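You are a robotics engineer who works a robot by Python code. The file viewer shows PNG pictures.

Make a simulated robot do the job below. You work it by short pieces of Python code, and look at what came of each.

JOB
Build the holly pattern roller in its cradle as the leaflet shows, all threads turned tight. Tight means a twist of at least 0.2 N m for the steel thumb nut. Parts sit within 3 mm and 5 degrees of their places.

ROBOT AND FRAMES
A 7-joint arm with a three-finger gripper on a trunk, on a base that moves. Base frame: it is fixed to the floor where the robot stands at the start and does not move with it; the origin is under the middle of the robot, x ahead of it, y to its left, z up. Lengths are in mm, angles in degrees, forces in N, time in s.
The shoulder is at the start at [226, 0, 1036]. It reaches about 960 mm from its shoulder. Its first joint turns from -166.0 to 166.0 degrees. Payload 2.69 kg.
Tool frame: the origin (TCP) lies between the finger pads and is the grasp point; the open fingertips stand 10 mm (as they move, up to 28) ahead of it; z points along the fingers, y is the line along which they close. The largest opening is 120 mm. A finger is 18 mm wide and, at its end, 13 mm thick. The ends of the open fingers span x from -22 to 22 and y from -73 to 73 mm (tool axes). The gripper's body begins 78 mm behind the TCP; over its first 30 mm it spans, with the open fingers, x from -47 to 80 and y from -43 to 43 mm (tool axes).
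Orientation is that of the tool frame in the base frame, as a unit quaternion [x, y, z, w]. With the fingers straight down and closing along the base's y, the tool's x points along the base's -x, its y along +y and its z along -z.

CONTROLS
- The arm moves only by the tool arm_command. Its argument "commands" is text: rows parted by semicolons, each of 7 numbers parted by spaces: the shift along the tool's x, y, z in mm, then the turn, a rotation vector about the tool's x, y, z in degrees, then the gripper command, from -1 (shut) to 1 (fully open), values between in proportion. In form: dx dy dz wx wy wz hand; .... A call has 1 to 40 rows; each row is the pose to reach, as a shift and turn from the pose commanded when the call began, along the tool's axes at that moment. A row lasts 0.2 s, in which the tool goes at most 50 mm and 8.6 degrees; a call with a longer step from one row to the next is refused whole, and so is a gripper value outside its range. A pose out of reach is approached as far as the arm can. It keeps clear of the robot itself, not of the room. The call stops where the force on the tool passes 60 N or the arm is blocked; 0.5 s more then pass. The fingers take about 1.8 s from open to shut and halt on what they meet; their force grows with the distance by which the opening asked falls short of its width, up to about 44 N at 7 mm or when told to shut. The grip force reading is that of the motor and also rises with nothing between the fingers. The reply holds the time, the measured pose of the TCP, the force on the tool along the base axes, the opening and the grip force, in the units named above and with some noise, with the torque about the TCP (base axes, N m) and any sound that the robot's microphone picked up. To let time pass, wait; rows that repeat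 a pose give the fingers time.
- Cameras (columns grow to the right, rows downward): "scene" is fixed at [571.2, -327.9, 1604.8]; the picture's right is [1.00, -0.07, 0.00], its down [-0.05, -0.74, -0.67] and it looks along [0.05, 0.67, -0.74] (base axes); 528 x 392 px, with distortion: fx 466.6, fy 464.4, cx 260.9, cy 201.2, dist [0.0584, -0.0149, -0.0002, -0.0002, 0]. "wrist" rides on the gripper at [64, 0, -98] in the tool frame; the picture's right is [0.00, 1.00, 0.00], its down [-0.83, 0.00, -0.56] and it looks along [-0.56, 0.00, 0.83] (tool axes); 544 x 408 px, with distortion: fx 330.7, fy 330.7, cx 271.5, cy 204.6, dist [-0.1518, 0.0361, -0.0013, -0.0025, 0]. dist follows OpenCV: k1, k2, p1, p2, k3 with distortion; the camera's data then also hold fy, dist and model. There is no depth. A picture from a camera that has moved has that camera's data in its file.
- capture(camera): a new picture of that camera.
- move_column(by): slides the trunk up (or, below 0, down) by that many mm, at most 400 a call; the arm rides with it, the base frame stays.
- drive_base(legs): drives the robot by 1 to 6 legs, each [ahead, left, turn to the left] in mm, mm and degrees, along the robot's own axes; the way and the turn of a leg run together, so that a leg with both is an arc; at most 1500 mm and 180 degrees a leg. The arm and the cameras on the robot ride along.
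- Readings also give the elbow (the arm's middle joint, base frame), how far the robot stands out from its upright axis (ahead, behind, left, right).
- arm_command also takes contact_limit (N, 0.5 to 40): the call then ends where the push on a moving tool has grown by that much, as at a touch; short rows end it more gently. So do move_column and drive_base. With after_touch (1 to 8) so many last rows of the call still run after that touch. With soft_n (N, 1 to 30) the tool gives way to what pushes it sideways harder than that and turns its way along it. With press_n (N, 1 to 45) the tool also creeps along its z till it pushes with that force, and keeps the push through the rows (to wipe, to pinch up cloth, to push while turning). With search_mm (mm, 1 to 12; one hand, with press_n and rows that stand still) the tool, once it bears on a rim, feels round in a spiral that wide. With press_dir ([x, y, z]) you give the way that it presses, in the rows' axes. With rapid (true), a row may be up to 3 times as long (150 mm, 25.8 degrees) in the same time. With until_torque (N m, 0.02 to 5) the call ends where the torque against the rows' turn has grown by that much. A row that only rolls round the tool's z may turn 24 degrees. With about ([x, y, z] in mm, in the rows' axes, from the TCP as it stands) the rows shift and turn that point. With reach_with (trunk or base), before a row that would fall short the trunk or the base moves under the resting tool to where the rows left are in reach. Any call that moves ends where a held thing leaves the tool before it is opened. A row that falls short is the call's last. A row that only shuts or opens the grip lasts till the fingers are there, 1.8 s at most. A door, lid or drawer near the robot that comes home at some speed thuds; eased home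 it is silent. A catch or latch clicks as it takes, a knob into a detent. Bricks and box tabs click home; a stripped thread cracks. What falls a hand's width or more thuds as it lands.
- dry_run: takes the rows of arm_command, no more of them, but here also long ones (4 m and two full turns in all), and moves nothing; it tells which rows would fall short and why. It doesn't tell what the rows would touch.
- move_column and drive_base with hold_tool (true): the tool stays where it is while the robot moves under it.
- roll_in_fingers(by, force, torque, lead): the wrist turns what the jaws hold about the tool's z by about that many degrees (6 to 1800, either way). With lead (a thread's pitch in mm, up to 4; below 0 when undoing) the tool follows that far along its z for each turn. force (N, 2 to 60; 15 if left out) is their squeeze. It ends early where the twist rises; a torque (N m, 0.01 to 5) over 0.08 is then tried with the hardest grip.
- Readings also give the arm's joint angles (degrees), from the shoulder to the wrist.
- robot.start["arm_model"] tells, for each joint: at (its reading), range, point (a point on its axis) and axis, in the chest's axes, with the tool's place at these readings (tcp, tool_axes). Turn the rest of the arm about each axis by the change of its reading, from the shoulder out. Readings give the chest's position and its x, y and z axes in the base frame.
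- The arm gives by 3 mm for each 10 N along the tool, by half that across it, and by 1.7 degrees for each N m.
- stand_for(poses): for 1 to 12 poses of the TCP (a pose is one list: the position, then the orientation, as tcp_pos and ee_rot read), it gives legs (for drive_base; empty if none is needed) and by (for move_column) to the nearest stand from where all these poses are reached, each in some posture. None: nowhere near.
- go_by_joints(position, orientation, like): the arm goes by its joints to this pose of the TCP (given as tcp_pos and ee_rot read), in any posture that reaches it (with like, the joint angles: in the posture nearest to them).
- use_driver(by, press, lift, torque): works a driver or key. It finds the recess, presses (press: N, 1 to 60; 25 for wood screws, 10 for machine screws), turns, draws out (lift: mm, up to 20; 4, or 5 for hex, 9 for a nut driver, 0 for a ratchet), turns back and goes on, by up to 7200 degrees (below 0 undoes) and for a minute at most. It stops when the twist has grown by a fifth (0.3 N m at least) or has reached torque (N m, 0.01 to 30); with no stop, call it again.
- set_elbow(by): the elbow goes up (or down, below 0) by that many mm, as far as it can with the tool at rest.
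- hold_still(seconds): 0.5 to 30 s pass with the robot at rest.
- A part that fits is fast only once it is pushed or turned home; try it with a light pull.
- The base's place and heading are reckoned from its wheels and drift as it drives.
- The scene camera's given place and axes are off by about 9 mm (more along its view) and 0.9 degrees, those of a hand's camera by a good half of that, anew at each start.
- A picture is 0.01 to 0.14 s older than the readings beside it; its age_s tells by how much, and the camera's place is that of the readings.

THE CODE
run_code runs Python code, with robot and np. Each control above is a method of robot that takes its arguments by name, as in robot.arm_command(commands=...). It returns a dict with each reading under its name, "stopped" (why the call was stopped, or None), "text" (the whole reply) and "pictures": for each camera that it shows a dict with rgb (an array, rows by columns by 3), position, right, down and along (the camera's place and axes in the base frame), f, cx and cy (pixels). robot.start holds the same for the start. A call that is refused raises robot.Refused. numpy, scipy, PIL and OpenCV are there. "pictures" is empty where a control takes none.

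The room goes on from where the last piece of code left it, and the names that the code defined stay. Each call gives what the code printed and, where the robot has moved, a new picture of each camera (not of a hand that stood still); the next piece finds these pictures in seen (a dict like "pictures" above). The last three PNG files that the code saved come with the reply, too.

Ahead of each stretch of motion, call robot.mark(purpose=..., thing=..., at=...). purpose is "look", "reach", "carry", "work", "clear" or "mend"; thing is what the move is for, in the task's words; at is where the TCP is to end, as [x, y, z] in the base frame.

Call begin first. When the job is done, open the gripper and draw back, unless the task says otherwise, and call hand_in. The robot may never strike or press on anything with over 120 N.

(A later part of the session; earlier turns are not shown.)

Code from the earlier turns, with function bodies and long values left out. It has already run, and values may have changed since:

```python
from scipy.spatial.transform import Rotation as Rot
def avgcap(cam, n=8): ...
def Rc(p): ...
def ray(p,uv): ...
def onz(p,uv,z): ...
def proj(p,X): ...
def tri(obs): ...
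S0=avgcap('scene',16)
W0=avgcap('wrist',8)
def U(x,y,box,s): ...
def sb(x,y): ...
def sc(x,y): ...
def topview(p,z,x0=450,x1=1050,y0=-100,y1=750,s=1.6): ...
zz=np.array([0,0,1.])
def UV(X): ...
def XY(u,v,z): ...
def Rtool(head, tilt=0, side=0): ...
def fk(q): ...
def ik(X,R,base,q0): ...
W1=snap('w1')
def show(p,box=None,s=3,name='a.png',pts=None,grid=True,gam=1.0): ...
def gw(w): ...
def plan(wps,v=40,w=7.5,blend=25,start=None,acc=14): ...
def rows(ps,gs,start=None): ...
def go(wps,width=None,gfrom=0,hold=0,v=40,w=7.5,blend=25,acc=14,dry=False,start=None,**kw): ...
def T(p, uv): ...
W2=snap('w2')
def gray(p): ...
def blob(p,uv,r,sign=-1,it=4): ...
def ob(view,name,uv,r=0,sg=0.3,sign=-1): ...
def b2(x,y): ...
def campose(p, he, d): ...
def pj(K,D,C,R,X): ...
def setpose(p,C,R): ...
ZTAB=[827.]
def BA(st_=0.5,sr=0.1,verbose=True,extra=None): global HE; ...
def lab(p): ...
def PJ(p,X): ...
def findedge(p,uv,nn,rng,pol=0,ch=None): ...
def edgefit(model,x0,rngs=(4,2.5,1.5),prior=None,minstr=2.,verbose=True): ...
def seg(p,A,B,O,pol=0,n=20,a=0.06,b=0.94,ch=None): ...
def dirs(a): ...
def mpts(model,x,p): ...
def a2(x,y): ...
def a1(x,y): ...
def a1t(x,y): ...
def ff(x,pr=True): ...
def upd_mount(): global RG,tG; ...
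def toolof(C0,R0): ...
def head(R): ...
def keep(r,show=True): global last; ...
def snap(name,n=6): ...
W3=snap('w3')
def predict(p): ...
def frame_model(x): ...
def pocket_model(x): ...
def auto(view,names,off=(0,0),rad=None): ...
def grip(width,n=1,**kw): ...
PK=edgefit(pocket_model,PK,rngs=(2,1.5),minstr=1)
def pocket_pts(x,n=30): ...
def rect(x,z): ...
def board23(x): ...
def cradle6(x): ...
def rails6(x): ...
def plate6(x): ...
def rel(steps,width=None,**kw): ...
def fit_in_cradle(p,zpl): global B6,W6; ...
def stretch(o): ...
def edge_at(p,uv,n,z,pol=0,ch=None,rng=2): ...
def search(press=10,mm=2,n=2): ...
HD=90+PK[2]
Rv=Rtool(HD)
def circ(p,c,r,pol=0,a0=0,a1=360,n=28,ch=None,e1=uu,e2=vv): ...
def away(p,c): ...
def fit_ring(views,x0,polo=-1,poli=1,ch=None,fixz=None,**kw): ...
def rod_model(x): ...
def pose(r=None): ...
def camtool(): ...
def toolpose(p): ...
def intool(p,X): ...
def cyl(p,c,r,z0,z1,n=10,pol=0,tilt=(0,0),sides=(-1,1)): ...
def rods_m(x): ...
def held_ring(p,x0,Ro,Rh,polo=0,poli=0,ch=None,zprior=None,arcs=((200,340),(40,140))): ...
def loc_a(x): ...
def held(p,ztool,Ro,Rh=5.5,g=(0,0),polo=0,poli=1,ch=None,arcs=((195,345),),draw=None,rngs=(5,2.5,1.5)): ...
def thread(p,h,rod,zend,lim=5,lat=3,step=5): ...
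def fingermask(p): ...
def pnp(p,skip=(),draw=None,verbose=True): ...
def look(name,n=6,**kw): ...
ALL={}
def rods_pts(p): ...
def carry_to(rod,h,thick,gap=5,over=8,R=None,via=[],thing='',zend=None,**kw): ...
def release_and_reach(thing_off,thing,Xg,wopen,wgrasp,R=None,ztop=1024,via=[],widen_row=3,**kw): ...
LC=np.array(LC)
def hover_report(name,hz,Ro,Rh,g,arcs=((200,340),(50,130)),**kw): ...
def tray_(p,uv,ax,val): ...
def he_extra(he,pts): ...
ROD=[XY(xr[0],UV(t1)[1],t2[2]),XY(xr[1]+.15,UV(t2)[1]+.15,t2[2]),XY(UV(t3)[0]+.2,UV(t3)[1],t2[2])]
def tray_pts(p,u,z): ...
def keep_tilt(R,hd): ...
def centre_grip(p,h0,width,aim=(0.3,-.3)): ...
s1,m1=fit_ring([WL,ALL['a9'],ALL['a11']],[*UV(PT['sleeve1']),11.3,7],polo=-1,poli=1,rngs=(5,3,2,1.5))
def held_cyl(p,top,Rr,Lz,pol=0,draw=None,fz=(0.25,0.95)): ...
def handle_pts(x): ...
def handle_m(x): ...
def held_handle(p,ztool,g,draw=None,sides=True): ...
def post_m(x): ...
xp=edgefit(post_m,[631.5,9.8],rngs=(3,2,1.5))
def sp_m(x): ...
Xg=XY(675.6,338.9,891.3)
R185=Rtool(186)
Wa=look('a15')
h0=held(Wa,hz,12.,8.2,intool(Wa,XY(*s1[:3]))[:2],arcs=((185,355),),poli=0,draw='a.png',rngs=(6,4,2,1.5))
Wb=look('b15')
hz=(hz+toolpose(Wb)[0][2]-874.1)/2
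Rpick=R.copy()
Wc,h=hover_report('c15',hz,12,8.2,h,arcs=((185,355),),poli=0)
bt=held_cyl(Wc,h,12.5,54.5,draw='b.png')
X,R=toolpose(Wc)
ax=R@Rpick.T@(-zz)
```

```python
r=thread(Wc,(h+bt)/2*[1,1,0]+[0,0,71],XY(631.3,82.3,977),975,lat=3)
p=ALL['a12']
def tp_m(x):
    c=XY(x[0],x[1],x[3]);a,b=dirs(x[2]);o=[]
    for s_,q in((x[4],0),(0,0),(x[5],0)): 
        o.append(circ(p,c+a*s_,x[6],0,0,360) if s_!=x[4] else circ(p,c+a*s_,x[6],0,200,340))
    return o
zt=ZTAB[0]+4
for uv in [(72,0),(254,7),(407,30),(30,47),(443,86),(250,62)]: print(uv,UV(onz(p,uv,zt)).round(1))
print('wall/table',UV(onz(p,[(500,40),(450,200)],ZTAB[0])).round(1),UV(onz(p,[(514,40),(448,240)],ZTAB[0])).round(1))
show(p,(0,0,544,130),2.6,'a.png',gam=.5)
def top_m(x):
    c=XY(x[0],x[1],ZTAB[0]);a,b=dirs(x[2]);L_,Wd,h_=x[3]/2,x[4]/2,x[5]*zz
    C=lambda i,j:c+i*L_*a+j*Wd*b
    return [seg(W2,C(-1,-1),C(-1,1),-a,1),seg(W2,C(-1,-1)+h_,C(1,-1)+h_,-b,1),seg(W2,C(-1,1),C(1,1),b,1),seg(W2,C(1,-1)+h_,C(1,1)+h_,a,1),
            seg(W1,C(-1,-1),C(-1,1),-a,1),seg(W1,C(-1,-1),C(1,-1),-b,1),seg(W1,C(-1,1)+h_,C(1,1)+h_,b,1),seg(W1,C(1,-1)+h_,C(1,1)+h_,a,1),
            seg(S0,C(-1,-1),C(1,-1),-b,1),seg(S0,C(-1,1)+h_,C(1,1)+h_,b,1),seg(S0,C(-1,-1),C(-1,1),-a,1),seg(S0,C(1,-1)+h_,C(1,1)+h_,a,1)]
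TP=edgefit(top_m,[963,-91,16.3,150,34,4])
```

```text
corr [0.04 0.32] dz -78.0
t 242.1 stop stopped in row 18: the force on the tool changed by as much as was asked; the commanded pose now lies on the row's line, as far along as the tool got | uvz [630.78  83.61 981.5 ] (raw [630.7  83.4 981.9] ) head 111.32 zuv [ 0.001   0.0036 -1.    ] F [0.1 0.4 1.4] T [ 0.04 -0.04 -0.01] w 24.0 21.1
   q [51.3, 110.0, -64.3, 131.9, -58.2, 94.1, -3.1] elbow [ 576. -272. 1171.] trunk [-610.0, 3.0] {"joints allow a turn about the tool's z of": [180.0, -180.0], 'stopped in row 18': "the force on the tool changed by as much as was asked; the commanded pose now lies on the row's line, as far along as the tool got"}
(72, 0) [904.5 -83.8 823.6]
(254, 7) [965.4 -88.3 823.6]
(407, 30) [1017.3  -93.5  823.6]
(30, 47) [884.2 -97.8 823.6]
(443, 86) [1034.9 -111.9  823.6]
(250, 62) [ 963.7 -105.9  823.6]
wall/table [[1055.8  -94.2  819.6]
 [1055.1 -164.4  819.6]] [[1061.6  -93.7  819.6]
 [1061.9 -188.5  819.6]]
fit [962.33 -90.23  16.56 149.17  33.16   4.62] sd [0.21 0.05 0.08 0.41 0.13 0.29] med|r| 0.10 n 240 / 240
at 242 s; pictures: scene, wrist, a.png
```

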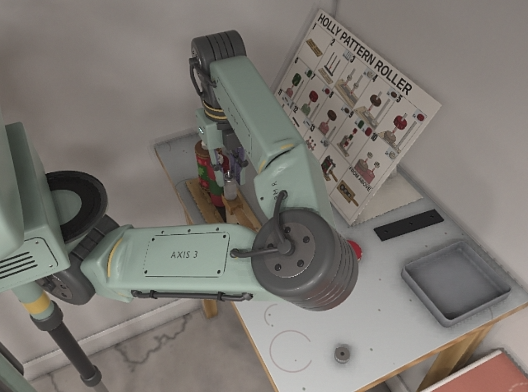

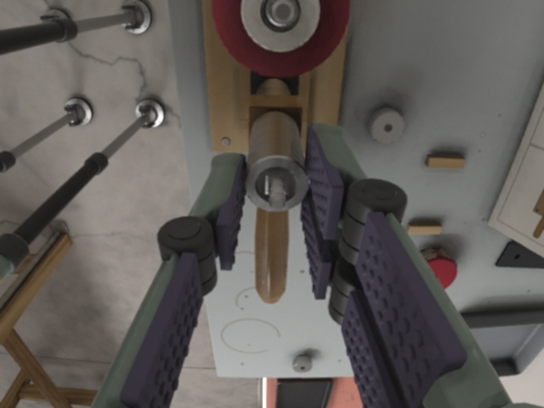

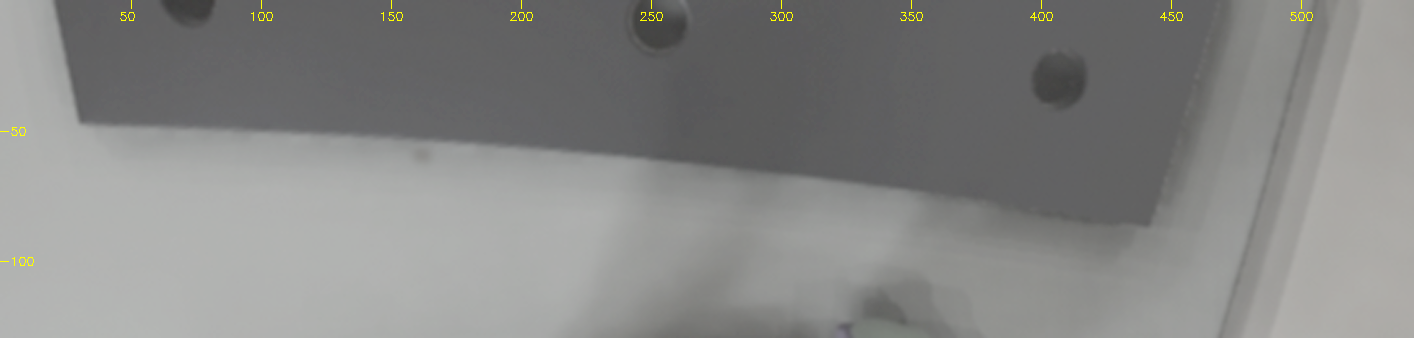

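```python
k=np.polyfit(LC[:,2],LC[:,0],1)
def on_leaf(p,uv):
    d=UV(ray(p,uv));o=UV(p['position']);t=(k[0]*o[2]+k[1]-o[0])/(d[0]-k[0]*d[2]);return (o+t*d).round(1)
for p,pts in ((W2,[(261.7,256),(260.6,320),(259.5,365),(258.8,403)]),(W1,[(356.8,250),(363,330),(367.5,403)]),(W3,[(251.3,352),(249.7,403)])):
    q,ok,_=findedge(p,np.array(pts,float),np.tile([-1.,0],(len(pts),1)),2.5,-1)
    print([on_leaf(p,x).tolist() for x in q])
X0,R0=toolpose(W0)
def tp(pts): return PJ(S0,X0+np.array(pts,float)@R0.T)
box=[(x,y,z) for x in(-31,31) for y in (-43,-30) for z in (-135,-108,-78)]
for b_,uv in zip(box,tp(box)): print(b_,uv.round(0))
show(S0,(120,270,260,392),8,'a.png',pts=tp(box))
S3=avgcap('scene',8);setpose(S3,S0['position'],Rc(S0));X0,R0=pose()
box=[(x,y,z) for x in(-31,31) for y in (-43,43) for z in (-108,-78)]
show(S3,(180,80,270,200),10,'b.png',pts=PJ(S3,X0+np.array(box,float)@R0.T),gam=.8)
```

```text
[[848.3, -38.6, 829.5], [889.8, -39.6, 896.5], [916.5, -40.0, 939.6], [937.9, -39.9, 974.2]]
[[849.9, -39.6, 832.0], [902.1, -40.1, 916.4], [944.7, -39.6, 985.2]]
[[849.3, -38.8, 831.0], [873.0, -39.2, 869.4]]
(-31, -43, -135) [226. 372.]
(-31, -43, -108) [228. 384.]
(-31, -43, -78) [230. 397.]
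(-31, -30, -135) [226. 358.]
(-31, -30, -108) [228. 370.]
(-31, -30, -78) [229. 383.]
(31, -43, -135) [153. 378.]
(31, -43, -108) [159. 390.]
(31, -43, -78) [164. 402.]
(31, -30, -135) [155. 363.]
(31, -30, -108) [160. 376.]
(31, -30, -78) [165. 388.]
at 242 s; pictures: a.png, b.png
```

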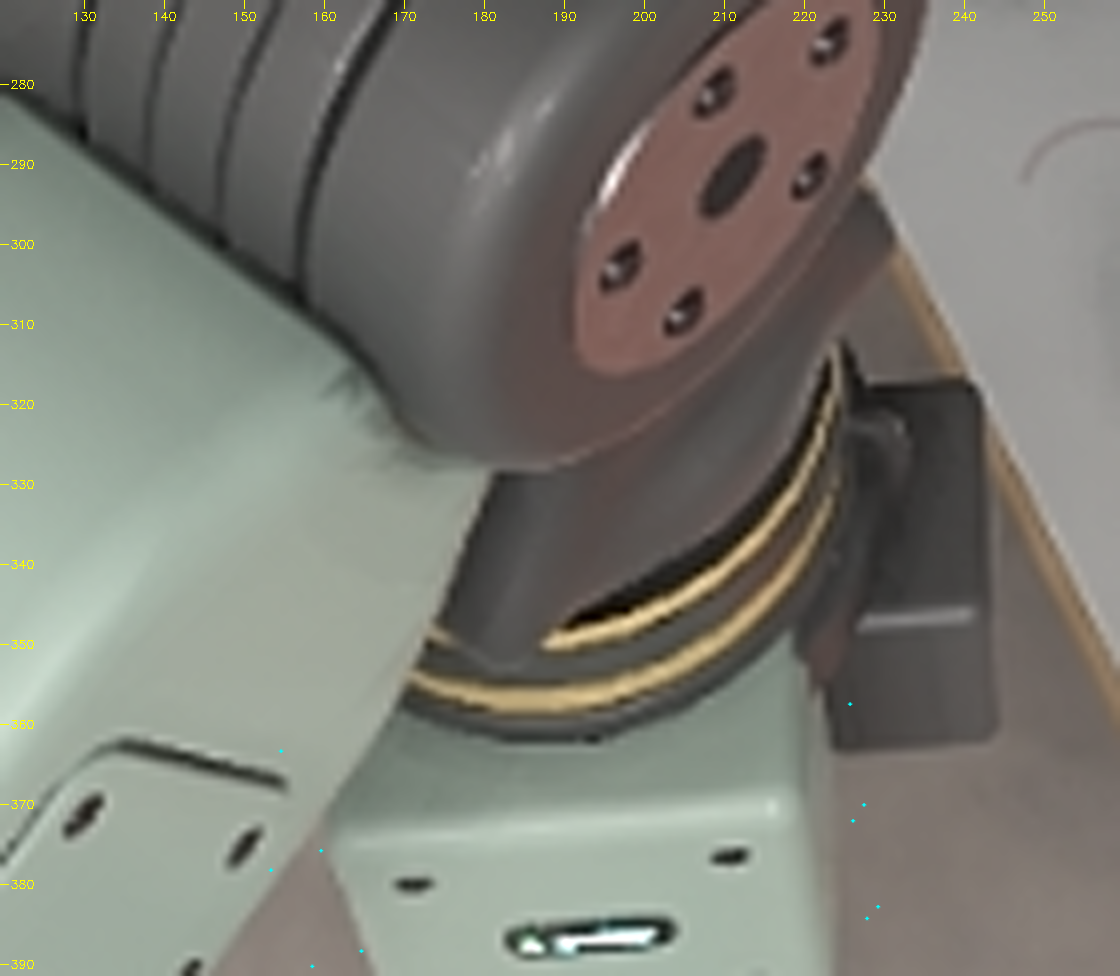

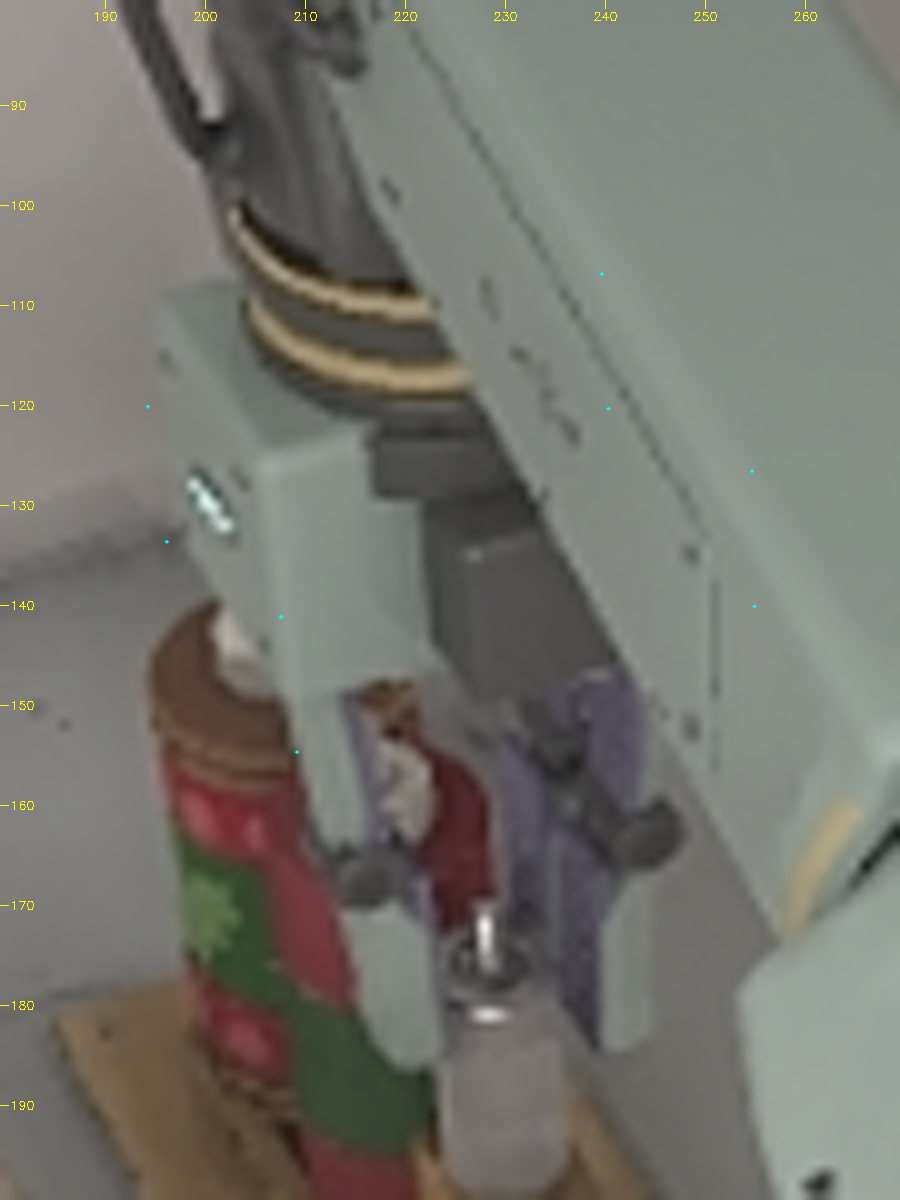

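```python
X,R=pose();Rtp=Rtool(18)
a,b=dirs(16.6);Xg=XY(961.2,-88.3,848)-10*a
Xp=Xg+XY(0,-20,28)
via=[(XY(720,-20,1018),Rtool(85)),(XY(880,-115,965),Rtp),(Xp+XY(-5,0,40),Rtp)]
ps=go([(np.r_[X[:2],1018],Rv)]+via+[(Xp,Rtp),(Xg,Rtp)],dry=True)
robot.mark(purpose='clear',thing='steel sleeve',at=[X[0],X[1],1018])
r=grip(36)
WR=look('r15',8);show(WR,(220,0,340,330),4,'a.png',pts=PJ(WR,np.array(ROD)))
```

```text
20 every row is in reach
t 242.7 stop None | uvz [630.52  82.48 981.3 ] (raw [630.4  83.  981.7] ) head 111.30 zuv [ 0.0019  0.0021 -1.    ] F [-0.3  0.2 -0.1] T [0.01 0.02 0.02] w 35.7 0.0
   q [51.4, 109.9, -64.2, 132.0, -58.2, 94.1, -3.2] elbow [ 575. -271. 1171.] trunk [-610.0, 3.0] {"joints allow a turn about the tool's z of": [180.0, -180.0]}
pnp [-0.01 -0.25 -0.43] [0.06 0.03 0.03] scr1:1.3 sp1:0.2 sp2:0.2 sp3:0.3 sp4:0.1 sp6:0.2 sp7:0.1 sp9:0.3 sp10:0.5 sp11:0.1 sp12:0.1 nut3:0.7
at 243 s; pictures: scene, wrist, a.png
```

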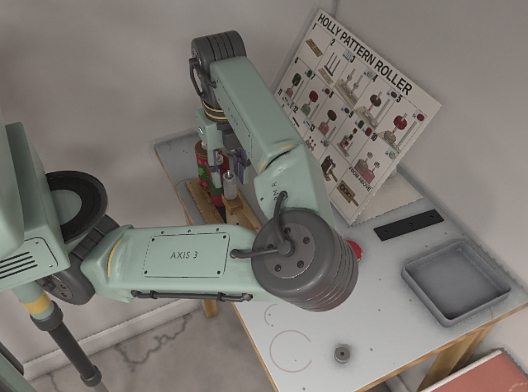

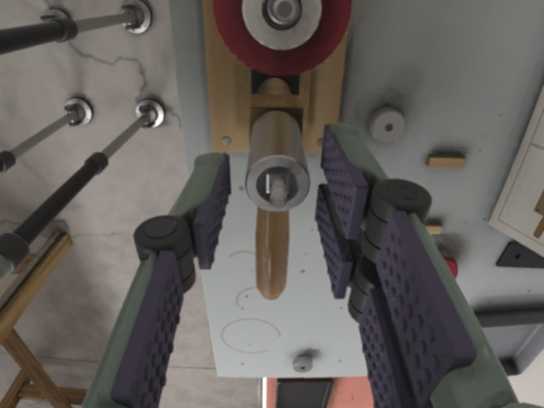

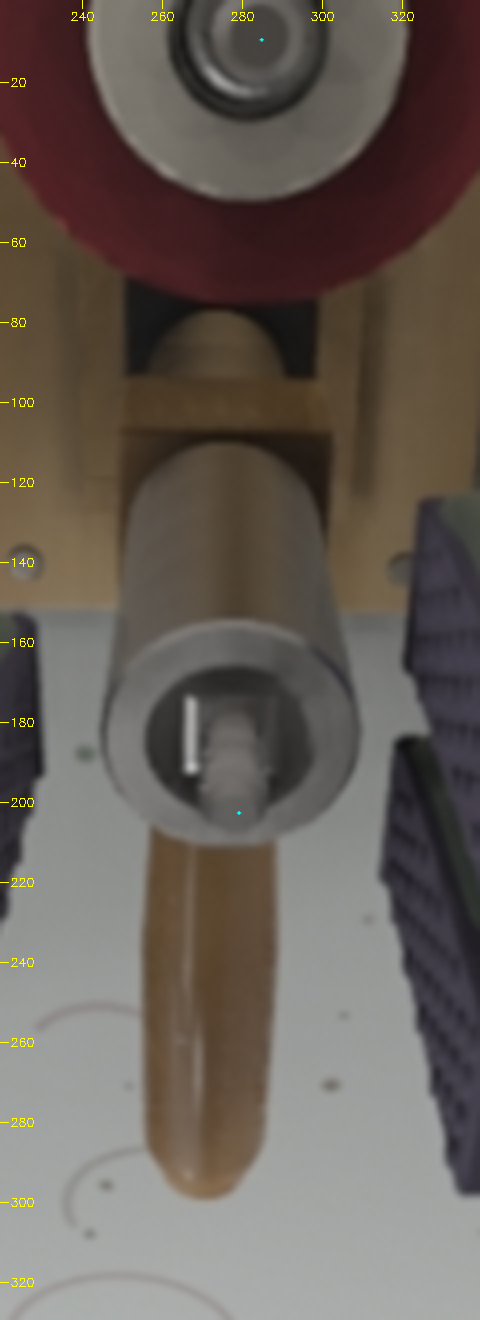

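```python
T2=onz(WR,(283,8.5),977.4);T3=onz(WR,(278,203.5),977.4);print(UV(T2),UV(T3),np.linalg.norm(T2-T3))
X,R=pose()
robot.mark(purpose='reach',thing='top plate',at=Xg.tolist())
r=go([(np.r_[X[:2],1018],Rv)]+via+[(Xp,Rtp)],width=42,gfrom=4,v=42,acc=12,blend=30)
WP=look('p1',10)
def plate_in(p,ztop,g,draw=None,holes=(0,1),edges=((-70,-35),(30,55))):
    """top plate on a level plane at ztop: x = centre u,v, yaw (near hole -> far hole), width, hole radius"""
    def m(x):
        c=XY(x[0],x[1],ztop);a,b=dirs(x[2]);o=[]
        for i in holes: o.append(circ(p,c+a*(-56.4,4.1,56.5)[i],x[4],0,n=24))
        for s_ in(-1,1):
            for t0,t1 in edges: o.append(seg(p,c+s_*x[3]/2*b+t0*a,c+s_*x[3]/2*b+t1*a,s_*b,1,12))
        o.append(seg(p,c-75*a-12*b,c-75*a+12*b,-a,1,10))
        return o
    x=edgefit(m,[*g,34,3.6],rngs=(8,5,3,1.5),minstr=1)
    if draw: show(p,(160,0,440,330),3.6,draw,pts=mpts(m,x,p),gam=.55)
    return x
xq=plate_in(WP,ZTAB[0]+4,(961.2,-88.3,16.6),'a.png',edges=((-70,-20),(15,45)))
```

```text
[631.57535331 143.6314892  977.4       ] [631.10059821  82.70944633 977.4       ] 60.923892683587
t 247.0 stop None | uvz [ 950.6  -108.09  875.91] (raw [ 952.  -108.5  875.6] ) head 18.13 zuv [-0.0001  0.0005 -1.    ] F [ 0.1 -0.4 -0.4] T [ 0.03 -0.02  0.  ] w 42.1 0.1
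   q [44.2, 103.9, -96.4, 74.4, -74.8, 87.7, 32.7] elbow [ 621. -252. 1117.] trunk [-610.0, 3.0] {"joints allow a turn about the tool's z of": [150.0, -200.0]}
pnp [ 0.61 -1.08  0.24] [-0.03 -0.02  0.05] sp8:0.3
fit [959.57 -88.7   16.58  34.29   3.7 ] sd [0.06 0.03 0.05 0.07 0.05] med|r| 0.22 n 96 / 106
at 247 s; pictures: scene, wrist, a.png
```

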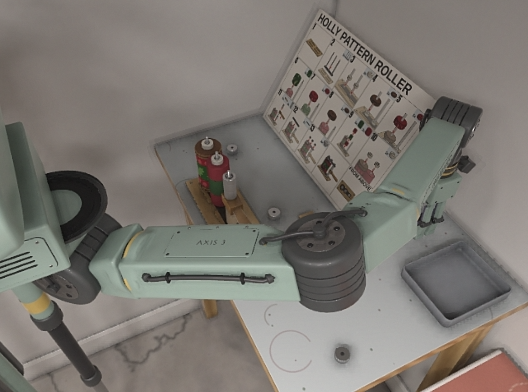

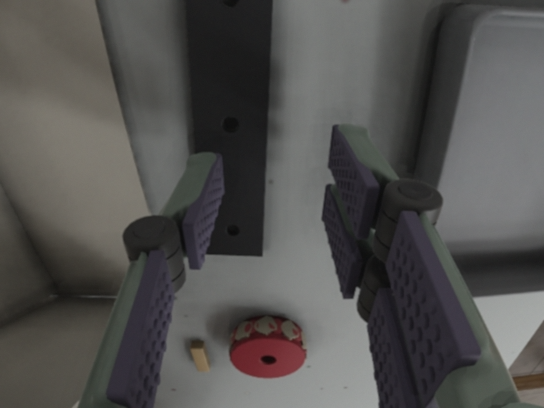

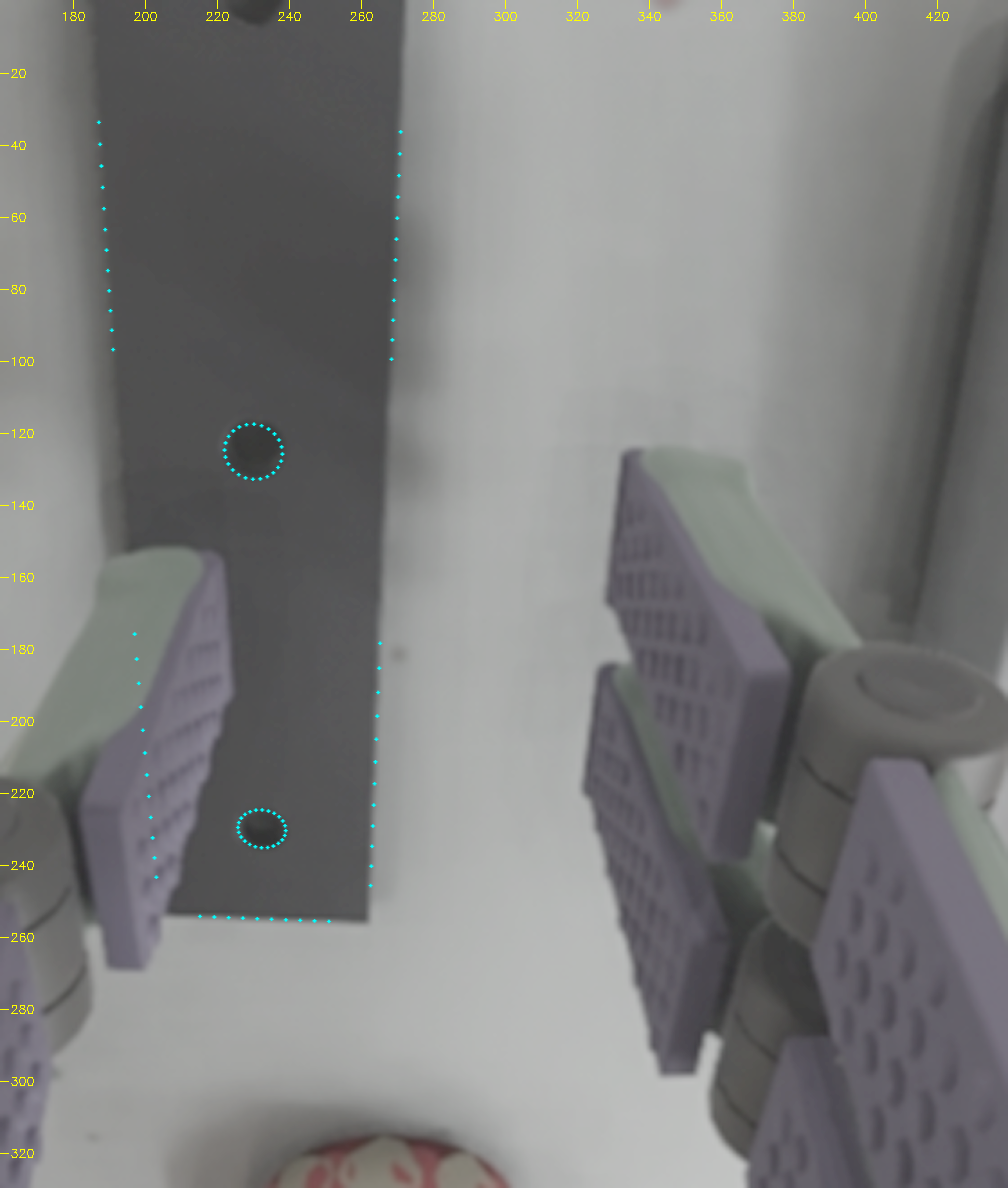

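```python
print('stand edge',UV(onz(WP,[(97,5),(122,110),(148,208)],ZTAB[0]+1)).round(1).tolist())
X,R=toolpose(WP);a,b=dirs(xq[2]);Xg=XY(xq[0],xq[1],0)-10*a-1.2*b
d=UV(Xg-X)[:2];print(d,UV(Xg),X[2])
dz=ZTAB[0]+28-X[2]
r=rel([(d[0]*.3,d[1]*.3,-2),(d[0]*.65,d[1]*.65,-6),(d[0]*.92,d[1]*.92,-11),(d[0],d[1],-16),(d[0],d[1],dz+8),(d[0],d[1],dz+5),(d[0],d[1],dz+3),(d[0],d[1],dz+1),(d[0],d[1],dz-1),(d[0],d[1],dz-3)],contact_limit=3.5)
Wa=look('a16',10);xq2=plate_in(Wa,ZTAB[0]+4,xq[:3],'a.png',edges=((-70,-40),(15,45)))
print(intool(Wa,XY(xq2[0],xq2[1],ZTAB[0]+4)))
```

```text
stand edge [[1018.9, -39.0, 820.6], [973.5, -38.5, 820.6], [918.2, -37.7, 820.6]]
[-1.72651135 20.34167556] [949.50067529 -88.95235637   0.        ] 876.1329103228284
t 249.8 stop stopped in row 10: the force on the tool changed by as much as was asked; the commanded pose now lies on the row's line, as far along as the tool got | uvz [950.13 -87.6  848.06] (raw [950.4 -87.  848. ] ) head 18.15 zuv [-0.0002  0.0002 -1.    ] F [-0.6 -0.2  0.6] T [-0.02 -0.01 -0.01] w 42.1 0.1
   q [42.9, 102.2, -97.9, 76.4, -76.2, 85.3, 35.7] elbow [ 624. -248. 1105.] trunk [-610.0, 3.0] {"joints allow a turn about the tool's z of": [140.0, -200.0], 'stopped in row 10': "the force on the tool changed by as much as was asked; the commanded pose now lies on the row's line, as far along as the tool got"}
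no features
fit [959.2  -87.58  16.56  34.34   3.63] sd [0.07 0.02 0.03 0.05 0.06] med|r| 0.20 n 94 / 106
[ 9.47086482 -0.21750913 25.25274027]
at 250 s; pictures: scene, wrist, a.png
```

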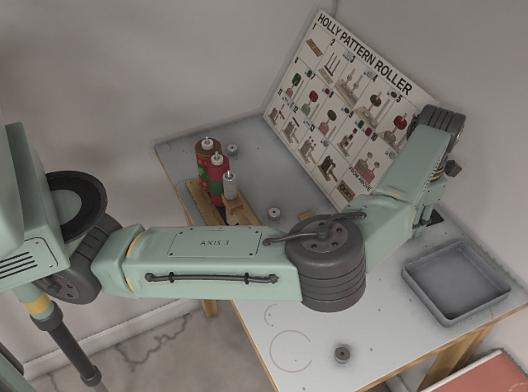

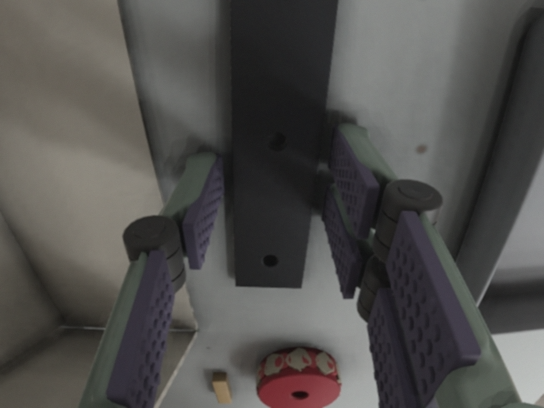

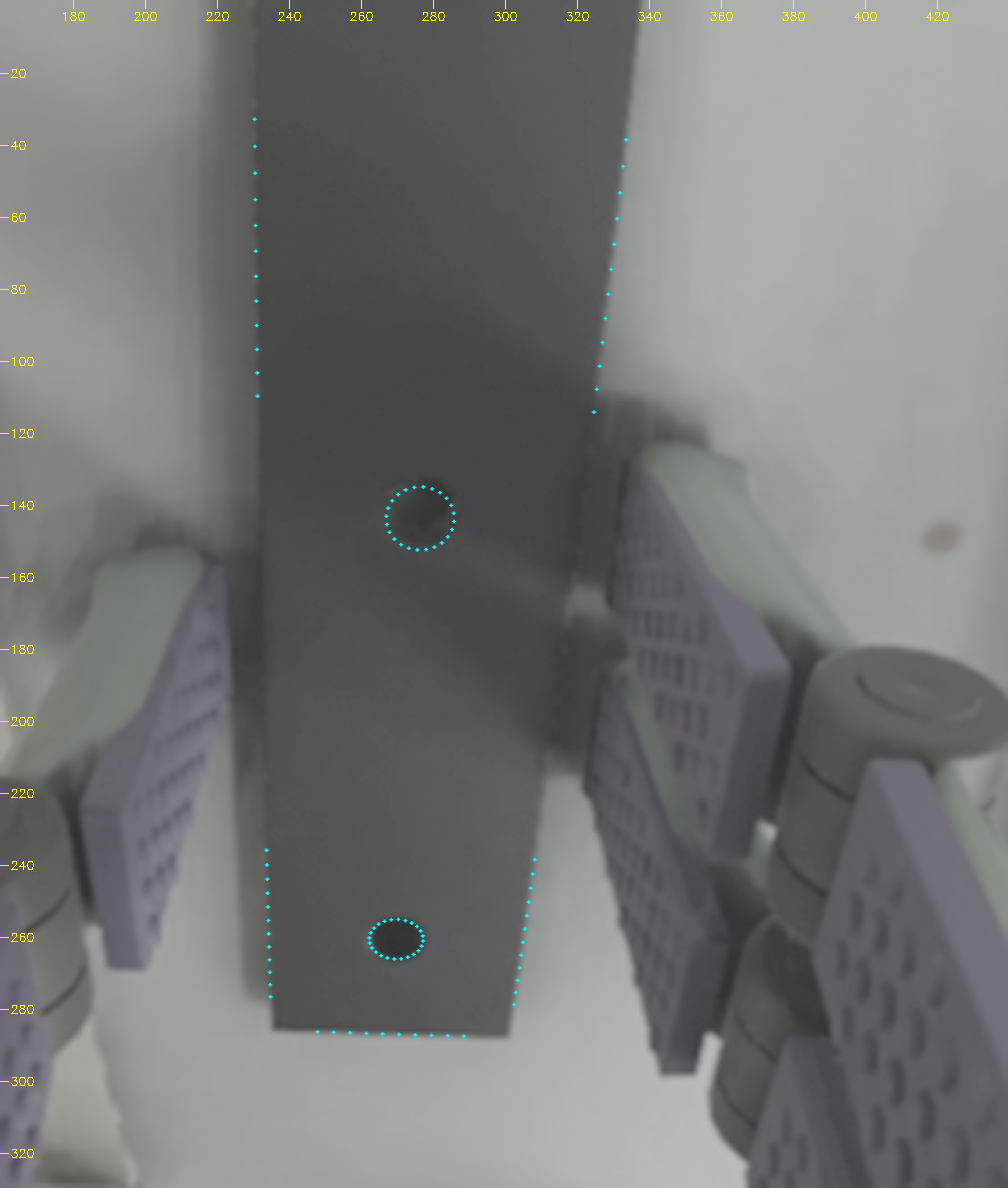

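```python
r=grip(25)
Wb=look('b16',8)
def held_plate(p,g,draw=None,edges=((-70,-40),(15,50)),zprior=None):
    """x: centre x,y,z (tool), yaw, pitch, roll, hole radius"""
    X,R=toolpose(p)
    def fr(x):
        Rp=R@Rot.from_euler('zyx',x[3:6],degrees=True).as_matrix();return X+R@x[:3],Rp[:,0],Rp[:,1]
    def m(x):
        c,a,b=fr(x);o=[]
        for i in (0,1): o.append(circ(p,c+a*(-56.5,4.1,56.5)[i],x[6],0,n=24,e1=a,e2=b))
        for s_ in(-1,1):
            for t0,t1 in edges: o.append(seg(p,c+s_*17.05*b+t0*a,c+s_*17.05*b+t1*a,s_*b,0,14))
        o.append(seg(p,c-75*a-12*b,c-75*a+12*b,-a,0,10))
        return o
    x=edgefit(m,[*g,3.6],rngs=(6,4,2,1.5),minstr=1,prior=lambda x:[(x[2]-24.4)/.25,(x[4]-g[4])/1,(x[5]-g[5])/.5])
    if draw: show(p,(180,0,380,330),4,draw,pts=mpts(m,x,p),gam=.55)
    return x,fr(x)
xb,fb=held_plate(Wb,[9.5,0,24.4,0,0,0])
X,R=pose();Rpick=R.copy()
c_t=(T2+XY(0,-4.1,0))
robot.mark(purpose='carry',thing='top plate',at=[*(c_t+XY(0,-9.5,0))[:2],993])
r=go([(X+XY(0,-1,12),R),(X+XY(-4,-20,45),R)],v=22,acc=8,blend=10)
Wc=look('l16',8);xc,fc=held_plate(Wc,xb[:6],'a.png')
```

```text
t 250.7 stop None | uvz [950.1  -87.67 848.26] (raw [950.4 -87.1 848.2] ) head 18.15 zuv [-0.0002  0.0004 -1.    ] F [ 0.  -0.3  0.6] T [-0.01  0.03 -0.03] w 33.9 35.9
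   q [43.0, 102.2, -97.9, 76.4, -76.2, 85.3, 35.7] elbow [ 629. -245. 1107.] trunk [-610.0, 3.0] {"joints allow a turn about the tool's z of": [140.0, -200.0]}
pnp [-0.53  0.81 -0.05] [ 0.02  0.02 -0.07] sp2:0.3
fit [10.78 -0.62 24.42  0.03 -0.17  0.11  3.83] sd [0.08 0.03 0.13 0.03 0.09 0.4  0.04] med|r| 0.15 n 114 / 114
t 252.2 stop None | uvz [ 945.7  -107.45  893.29] (raw [ 946.2 -107.4  892.6] ) head 18.14 zuv [ 0.      0.0002 -1.    ] F [ 0.   0.  -1.7] T [ 0.01 -0.01 -0.01] w 33.9 35.3
   q [44.9, 105.4, -95.3, 75.2, -73.7, 88.9, 33.1] elbow [ 614. -255. 1128.] trunk [-610.0, 3.0] {"joints allow a turn about the tool's z of": [140.0, -200.0]}
pnp [ 0.33 -1.73 -0.28] [-0.03 -0.06  0.09] sp3:0.1 sp4:0.6 sp5:0.5 sp6:0.1 sp7:0.1 redstar:0.6
fit [11.72 -0.57 24.72  0.02 -0.11  0.22  3.07] sd [0.08 0.03 0.12 0.02 0.12 0.49 0.05] med|r| 0.14 n 96 / 114
at 252 s; pictures: scene, wrist, a.png
```

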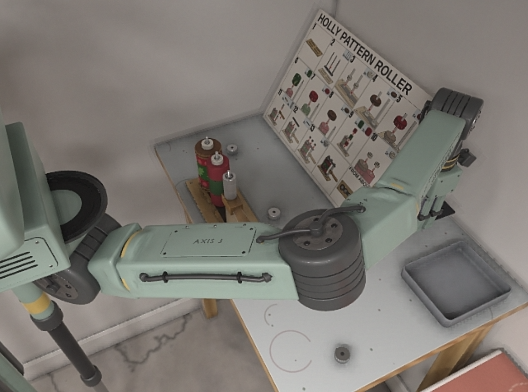

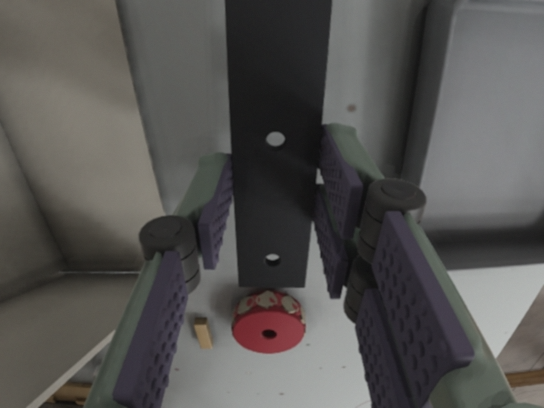

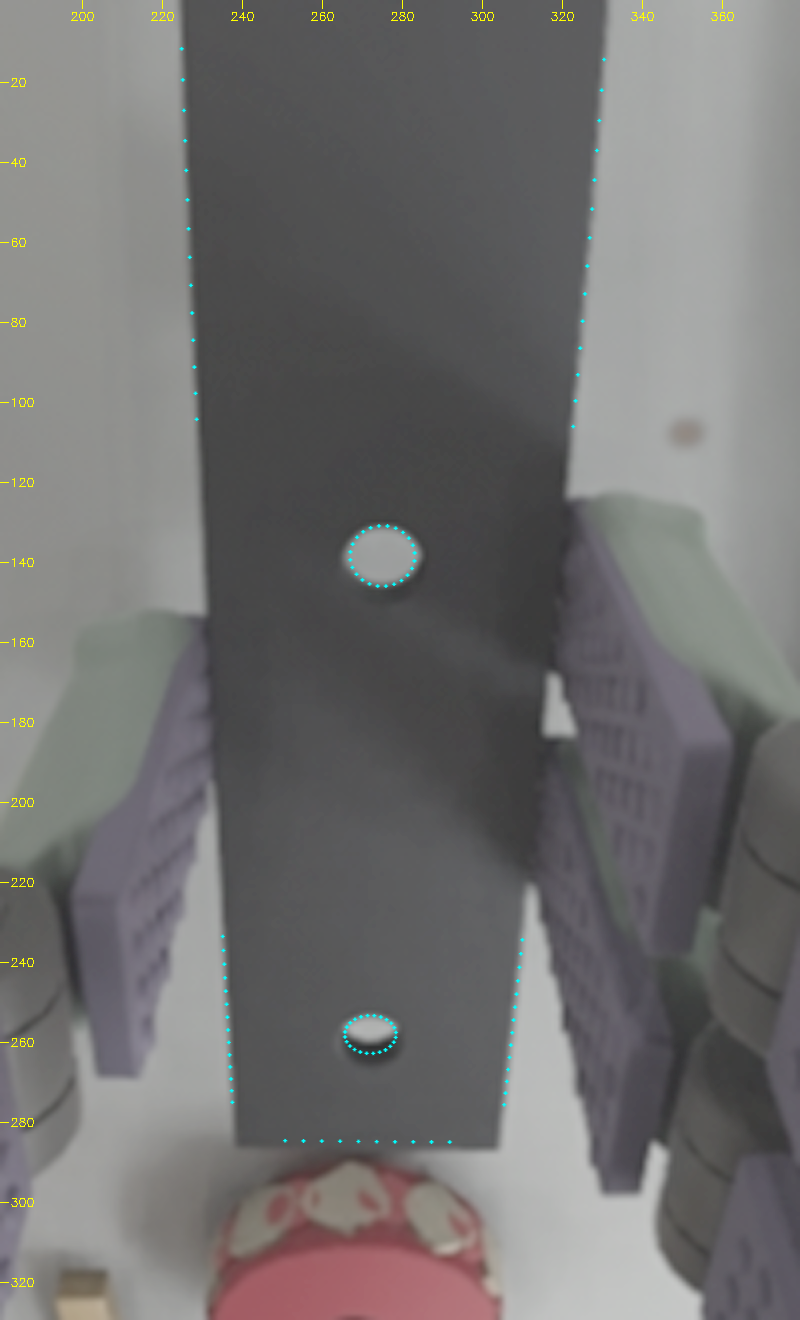

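```python
def aperture(p,uv,zmid):
    c,m_=blob(p,uv,11.5,sign=1,it=6);X,R=toolpose(p);o=R.T@(p['position']-X);d=R.T@ray(p,c);return o+d*(zmid-o[2])/d[2]
hm=aperture(Wc,(275,138.3),26.4);print('mid hole in tool',hm)
X,R=pose();hdT=np.degrees(np.arctan2(*(T2-T3)[[1,0]]));print(hdT,HD)
Rt_=keep_tilt(R,HD+.1)
hmid=np.array([hm[0],hm[1],24.4])
r=carry_to(T2,hmid,4,gap=4.5,over=9,R=Rt_,thing='top plate',zend=993,v=36,w=6.5,acc=10,blend=36,via=[(XY(930,-112,950),R),(XY(790,-95,1015),keep_tilt(R,35))])
Wc=look('c16',10);X,R=toolpose(Wc)
show(Wc,(150,0,400,408),3,'a.png',pts=PJ(Wc,np.array([ROD[0],T2,T3])),gam=.6)
```

```text
mid hole in tool [15.21833839 -0.55139111 26.4       ]
111.55351279804854 111.30973022413164
t 256.8 stop None | uvz [ 631.93  130.07 1010.54] (raw [ 631.6  130.6 1010. ] ) head 111.07 zuv [-0.0047  0.0035 -1.    ] F [ 0.   1.2 -0.8] T [-0.04  0.03  0.02] w 33.9 36.3
   q [40.7, 110.6, -62.9, 125.4, -57.1, 98.1, 2.8] elbow [ 614. -227. 1173.] trunk [-610.0, 3.0] {"joints allow a turn about the tool's z of": [170.0, -180.0]}
pnp [ 0.33 -0.2   0.22] [ 0.03 -0.03  0.03] scr2:1.1 sp1:0.2 sp2:0.2 sp4:0.2 sp7:1.4 sp9:0.2 sp11:0.1 sp12:0.1 nut3:0.6
at 257 s; pictures: scene, wrist, a.png
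```

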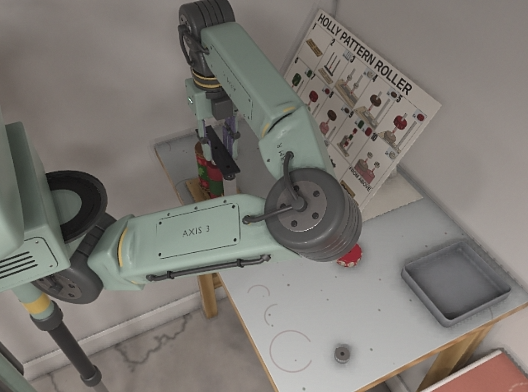

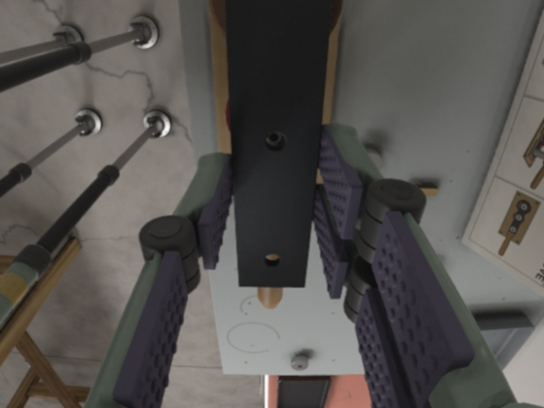

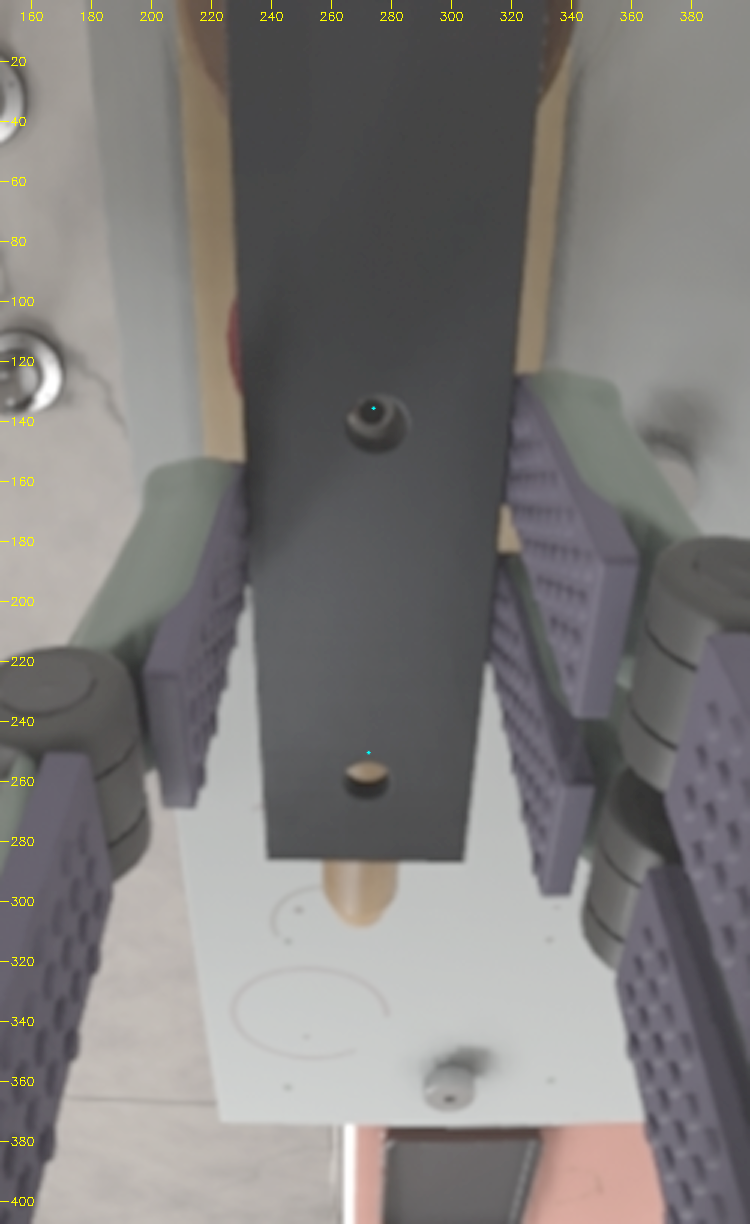

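```python
print(pose())
```

```text
(array([ 537.18630052,  357.32058722, 1010.53940763]), array([[-0.35943444,  0.93315326, -0.00564675],
       [ 0.93316422,  0.35944742,  0.00144756],
       [ 0.0033805 , -0.00474904, -0.99998301]]))
at 257 s; pictures: none, as the robot has not moved
```

```python
p=look('c17')
show(p,(100,0,450,408),3,'a.png',pts=rods_pts(p))
X,R=toolpose(p)
print(UV(X),head(R))
print('hm',hm,'hole',UV(X+R@hm))
print('rod2 from pixel',UV(onz(p,(273.5,137),977.4)))
print([UV(r) for r in ROD],UV(T2),UV(T3))
for dx in (-60.6,0,52.4):
    print(UV(X+R@(hm+np.array([dx,0,0]))).round(2))
s=avgcap('scene',4)
show(s,(150,100,330,260),5,'b.png')
```

```text
pnp [ 0.32 -0.19  0.22] [ 0.03 -0.03  0.03] scr2:1.1 sp1:0.2 sp2:0.2 sp4:0.2 sp7:1.3 sp9:0.1 sp11:0.1 sp12:0.1 nut3:0.6
[ 632.34707898  129.90040828 1010.75046438] 111.09793107564786
hm [15.21833839 -0.55139111 26.4       ] hole [631.92964555 145.22181664 984.40768452]
rod2 from pixel [631.33763176 143.04190673 977.4       ]
[array([632.3, 196.1, 977.2]), array([632.1, 143.4, 977.2]), array([631.55,  82.9 , 977.2 ])] [631.57535331 143.6314892  977.4       ] [631.10059821  82.70944633 977.4       ]
[630.97  84.63 984.19]
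[631.93 145.22 984.41]
[632.76 197.61 984.6 ]
at 257 s; pictures: a.png, b.png
```

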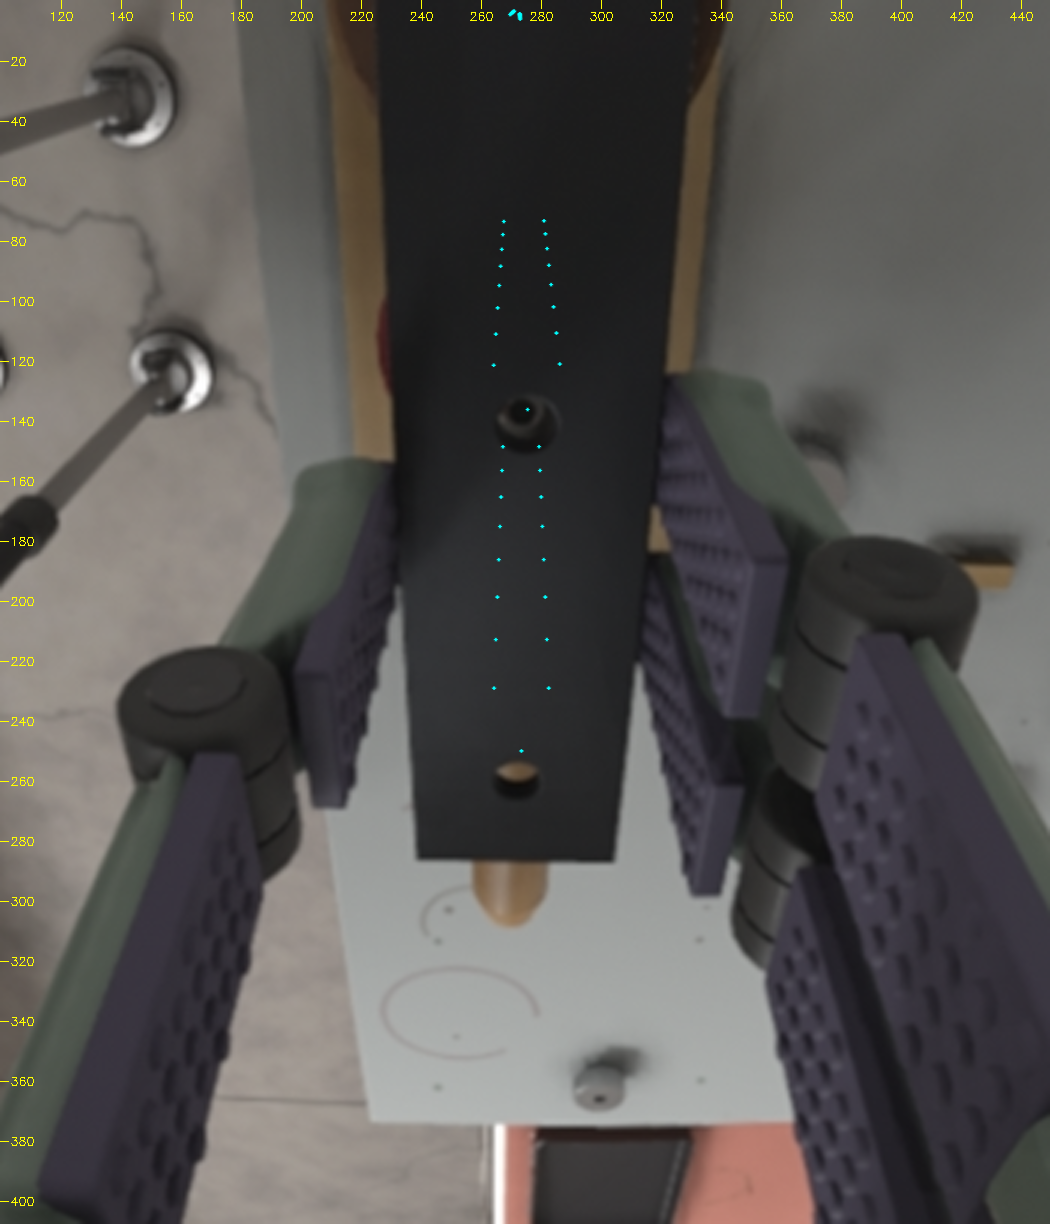

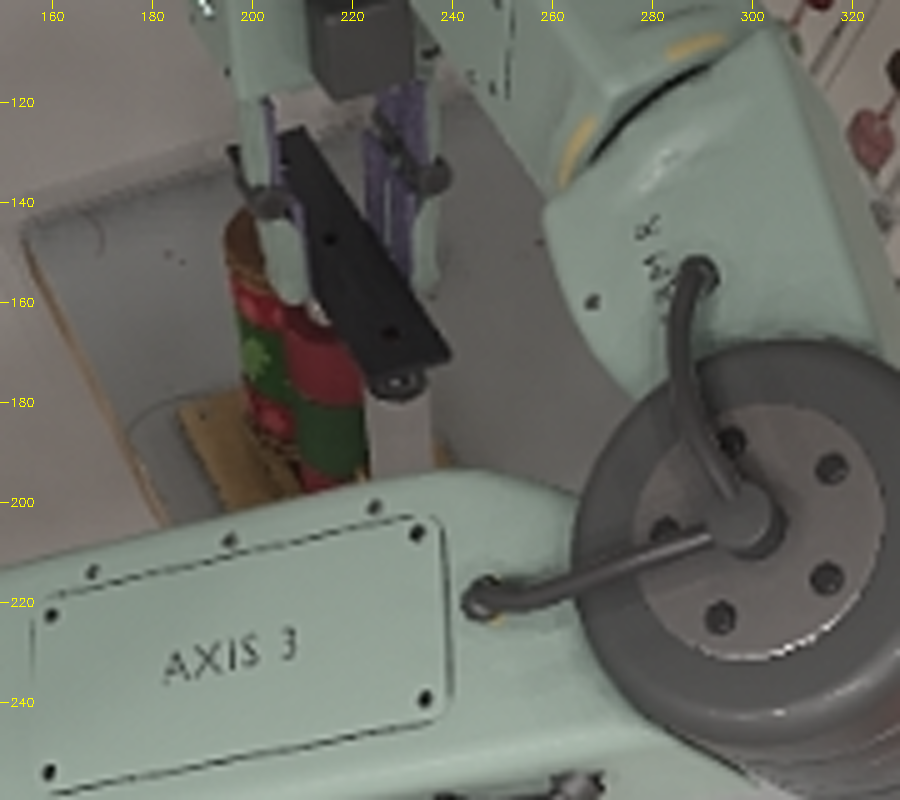

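```python
X,R=pose()
robot.mark(purpose='carry',thing='top plate',at=[X[0],X[1],992.5])
du,dv,yaw=-0.45,-1.9,0.33
steps=[(du,dv,-1.2,yaw)]+[(du,dv,z,yaw) for z in (-3,-6,-10,-14,-18,-21)]
r=rel(steps,contact_limit=5)
p=look('c18');show(p,(100,0,450,408),3,'a.png')
s=avgcap('scene',4);show(s,(150,100,330,260),5,'b.png')
```

```text
t 258.9 stop stopped in row 7: the force on the tool changed by as much as was asked; the commanded pose now lies on the row's line, as far along as the tool got | uvz [633.1  127.94 992.24] (raw [632.8 127.4 992.4] ) head 111.50 zuv [-0.0043  0.0026 -1.    ] F [ 0.8 -0.1  1.8] T [-0.01  0.03 -0.02] w 33.9 35.6
   q [41.1, 109.4, -64.8, 127.3, -59.0, 96.7, 2.7] elbow [ 616. -229. 1169.] trunk [-611.0, 2.0] {"joints allow a turn about the tool's z of": [170.0, -180.0], 'stopped in row 7': "the force on the tool changed by as much as was asked; the commanded pose now lies on the row's line, as far along as the tool got"}
pnp [-0.21  0.07  0.09] [-0.01 -0.    0.  ] sp1:0.2 sp2:0.2 sp3:0.3 sp4:0.4 sp7:0.6 sp9:0.2 sp11:0.1 sp12:0.1 nut3:0.9
at 259 s; pictures: scene, wrist, a.png, b.png
```

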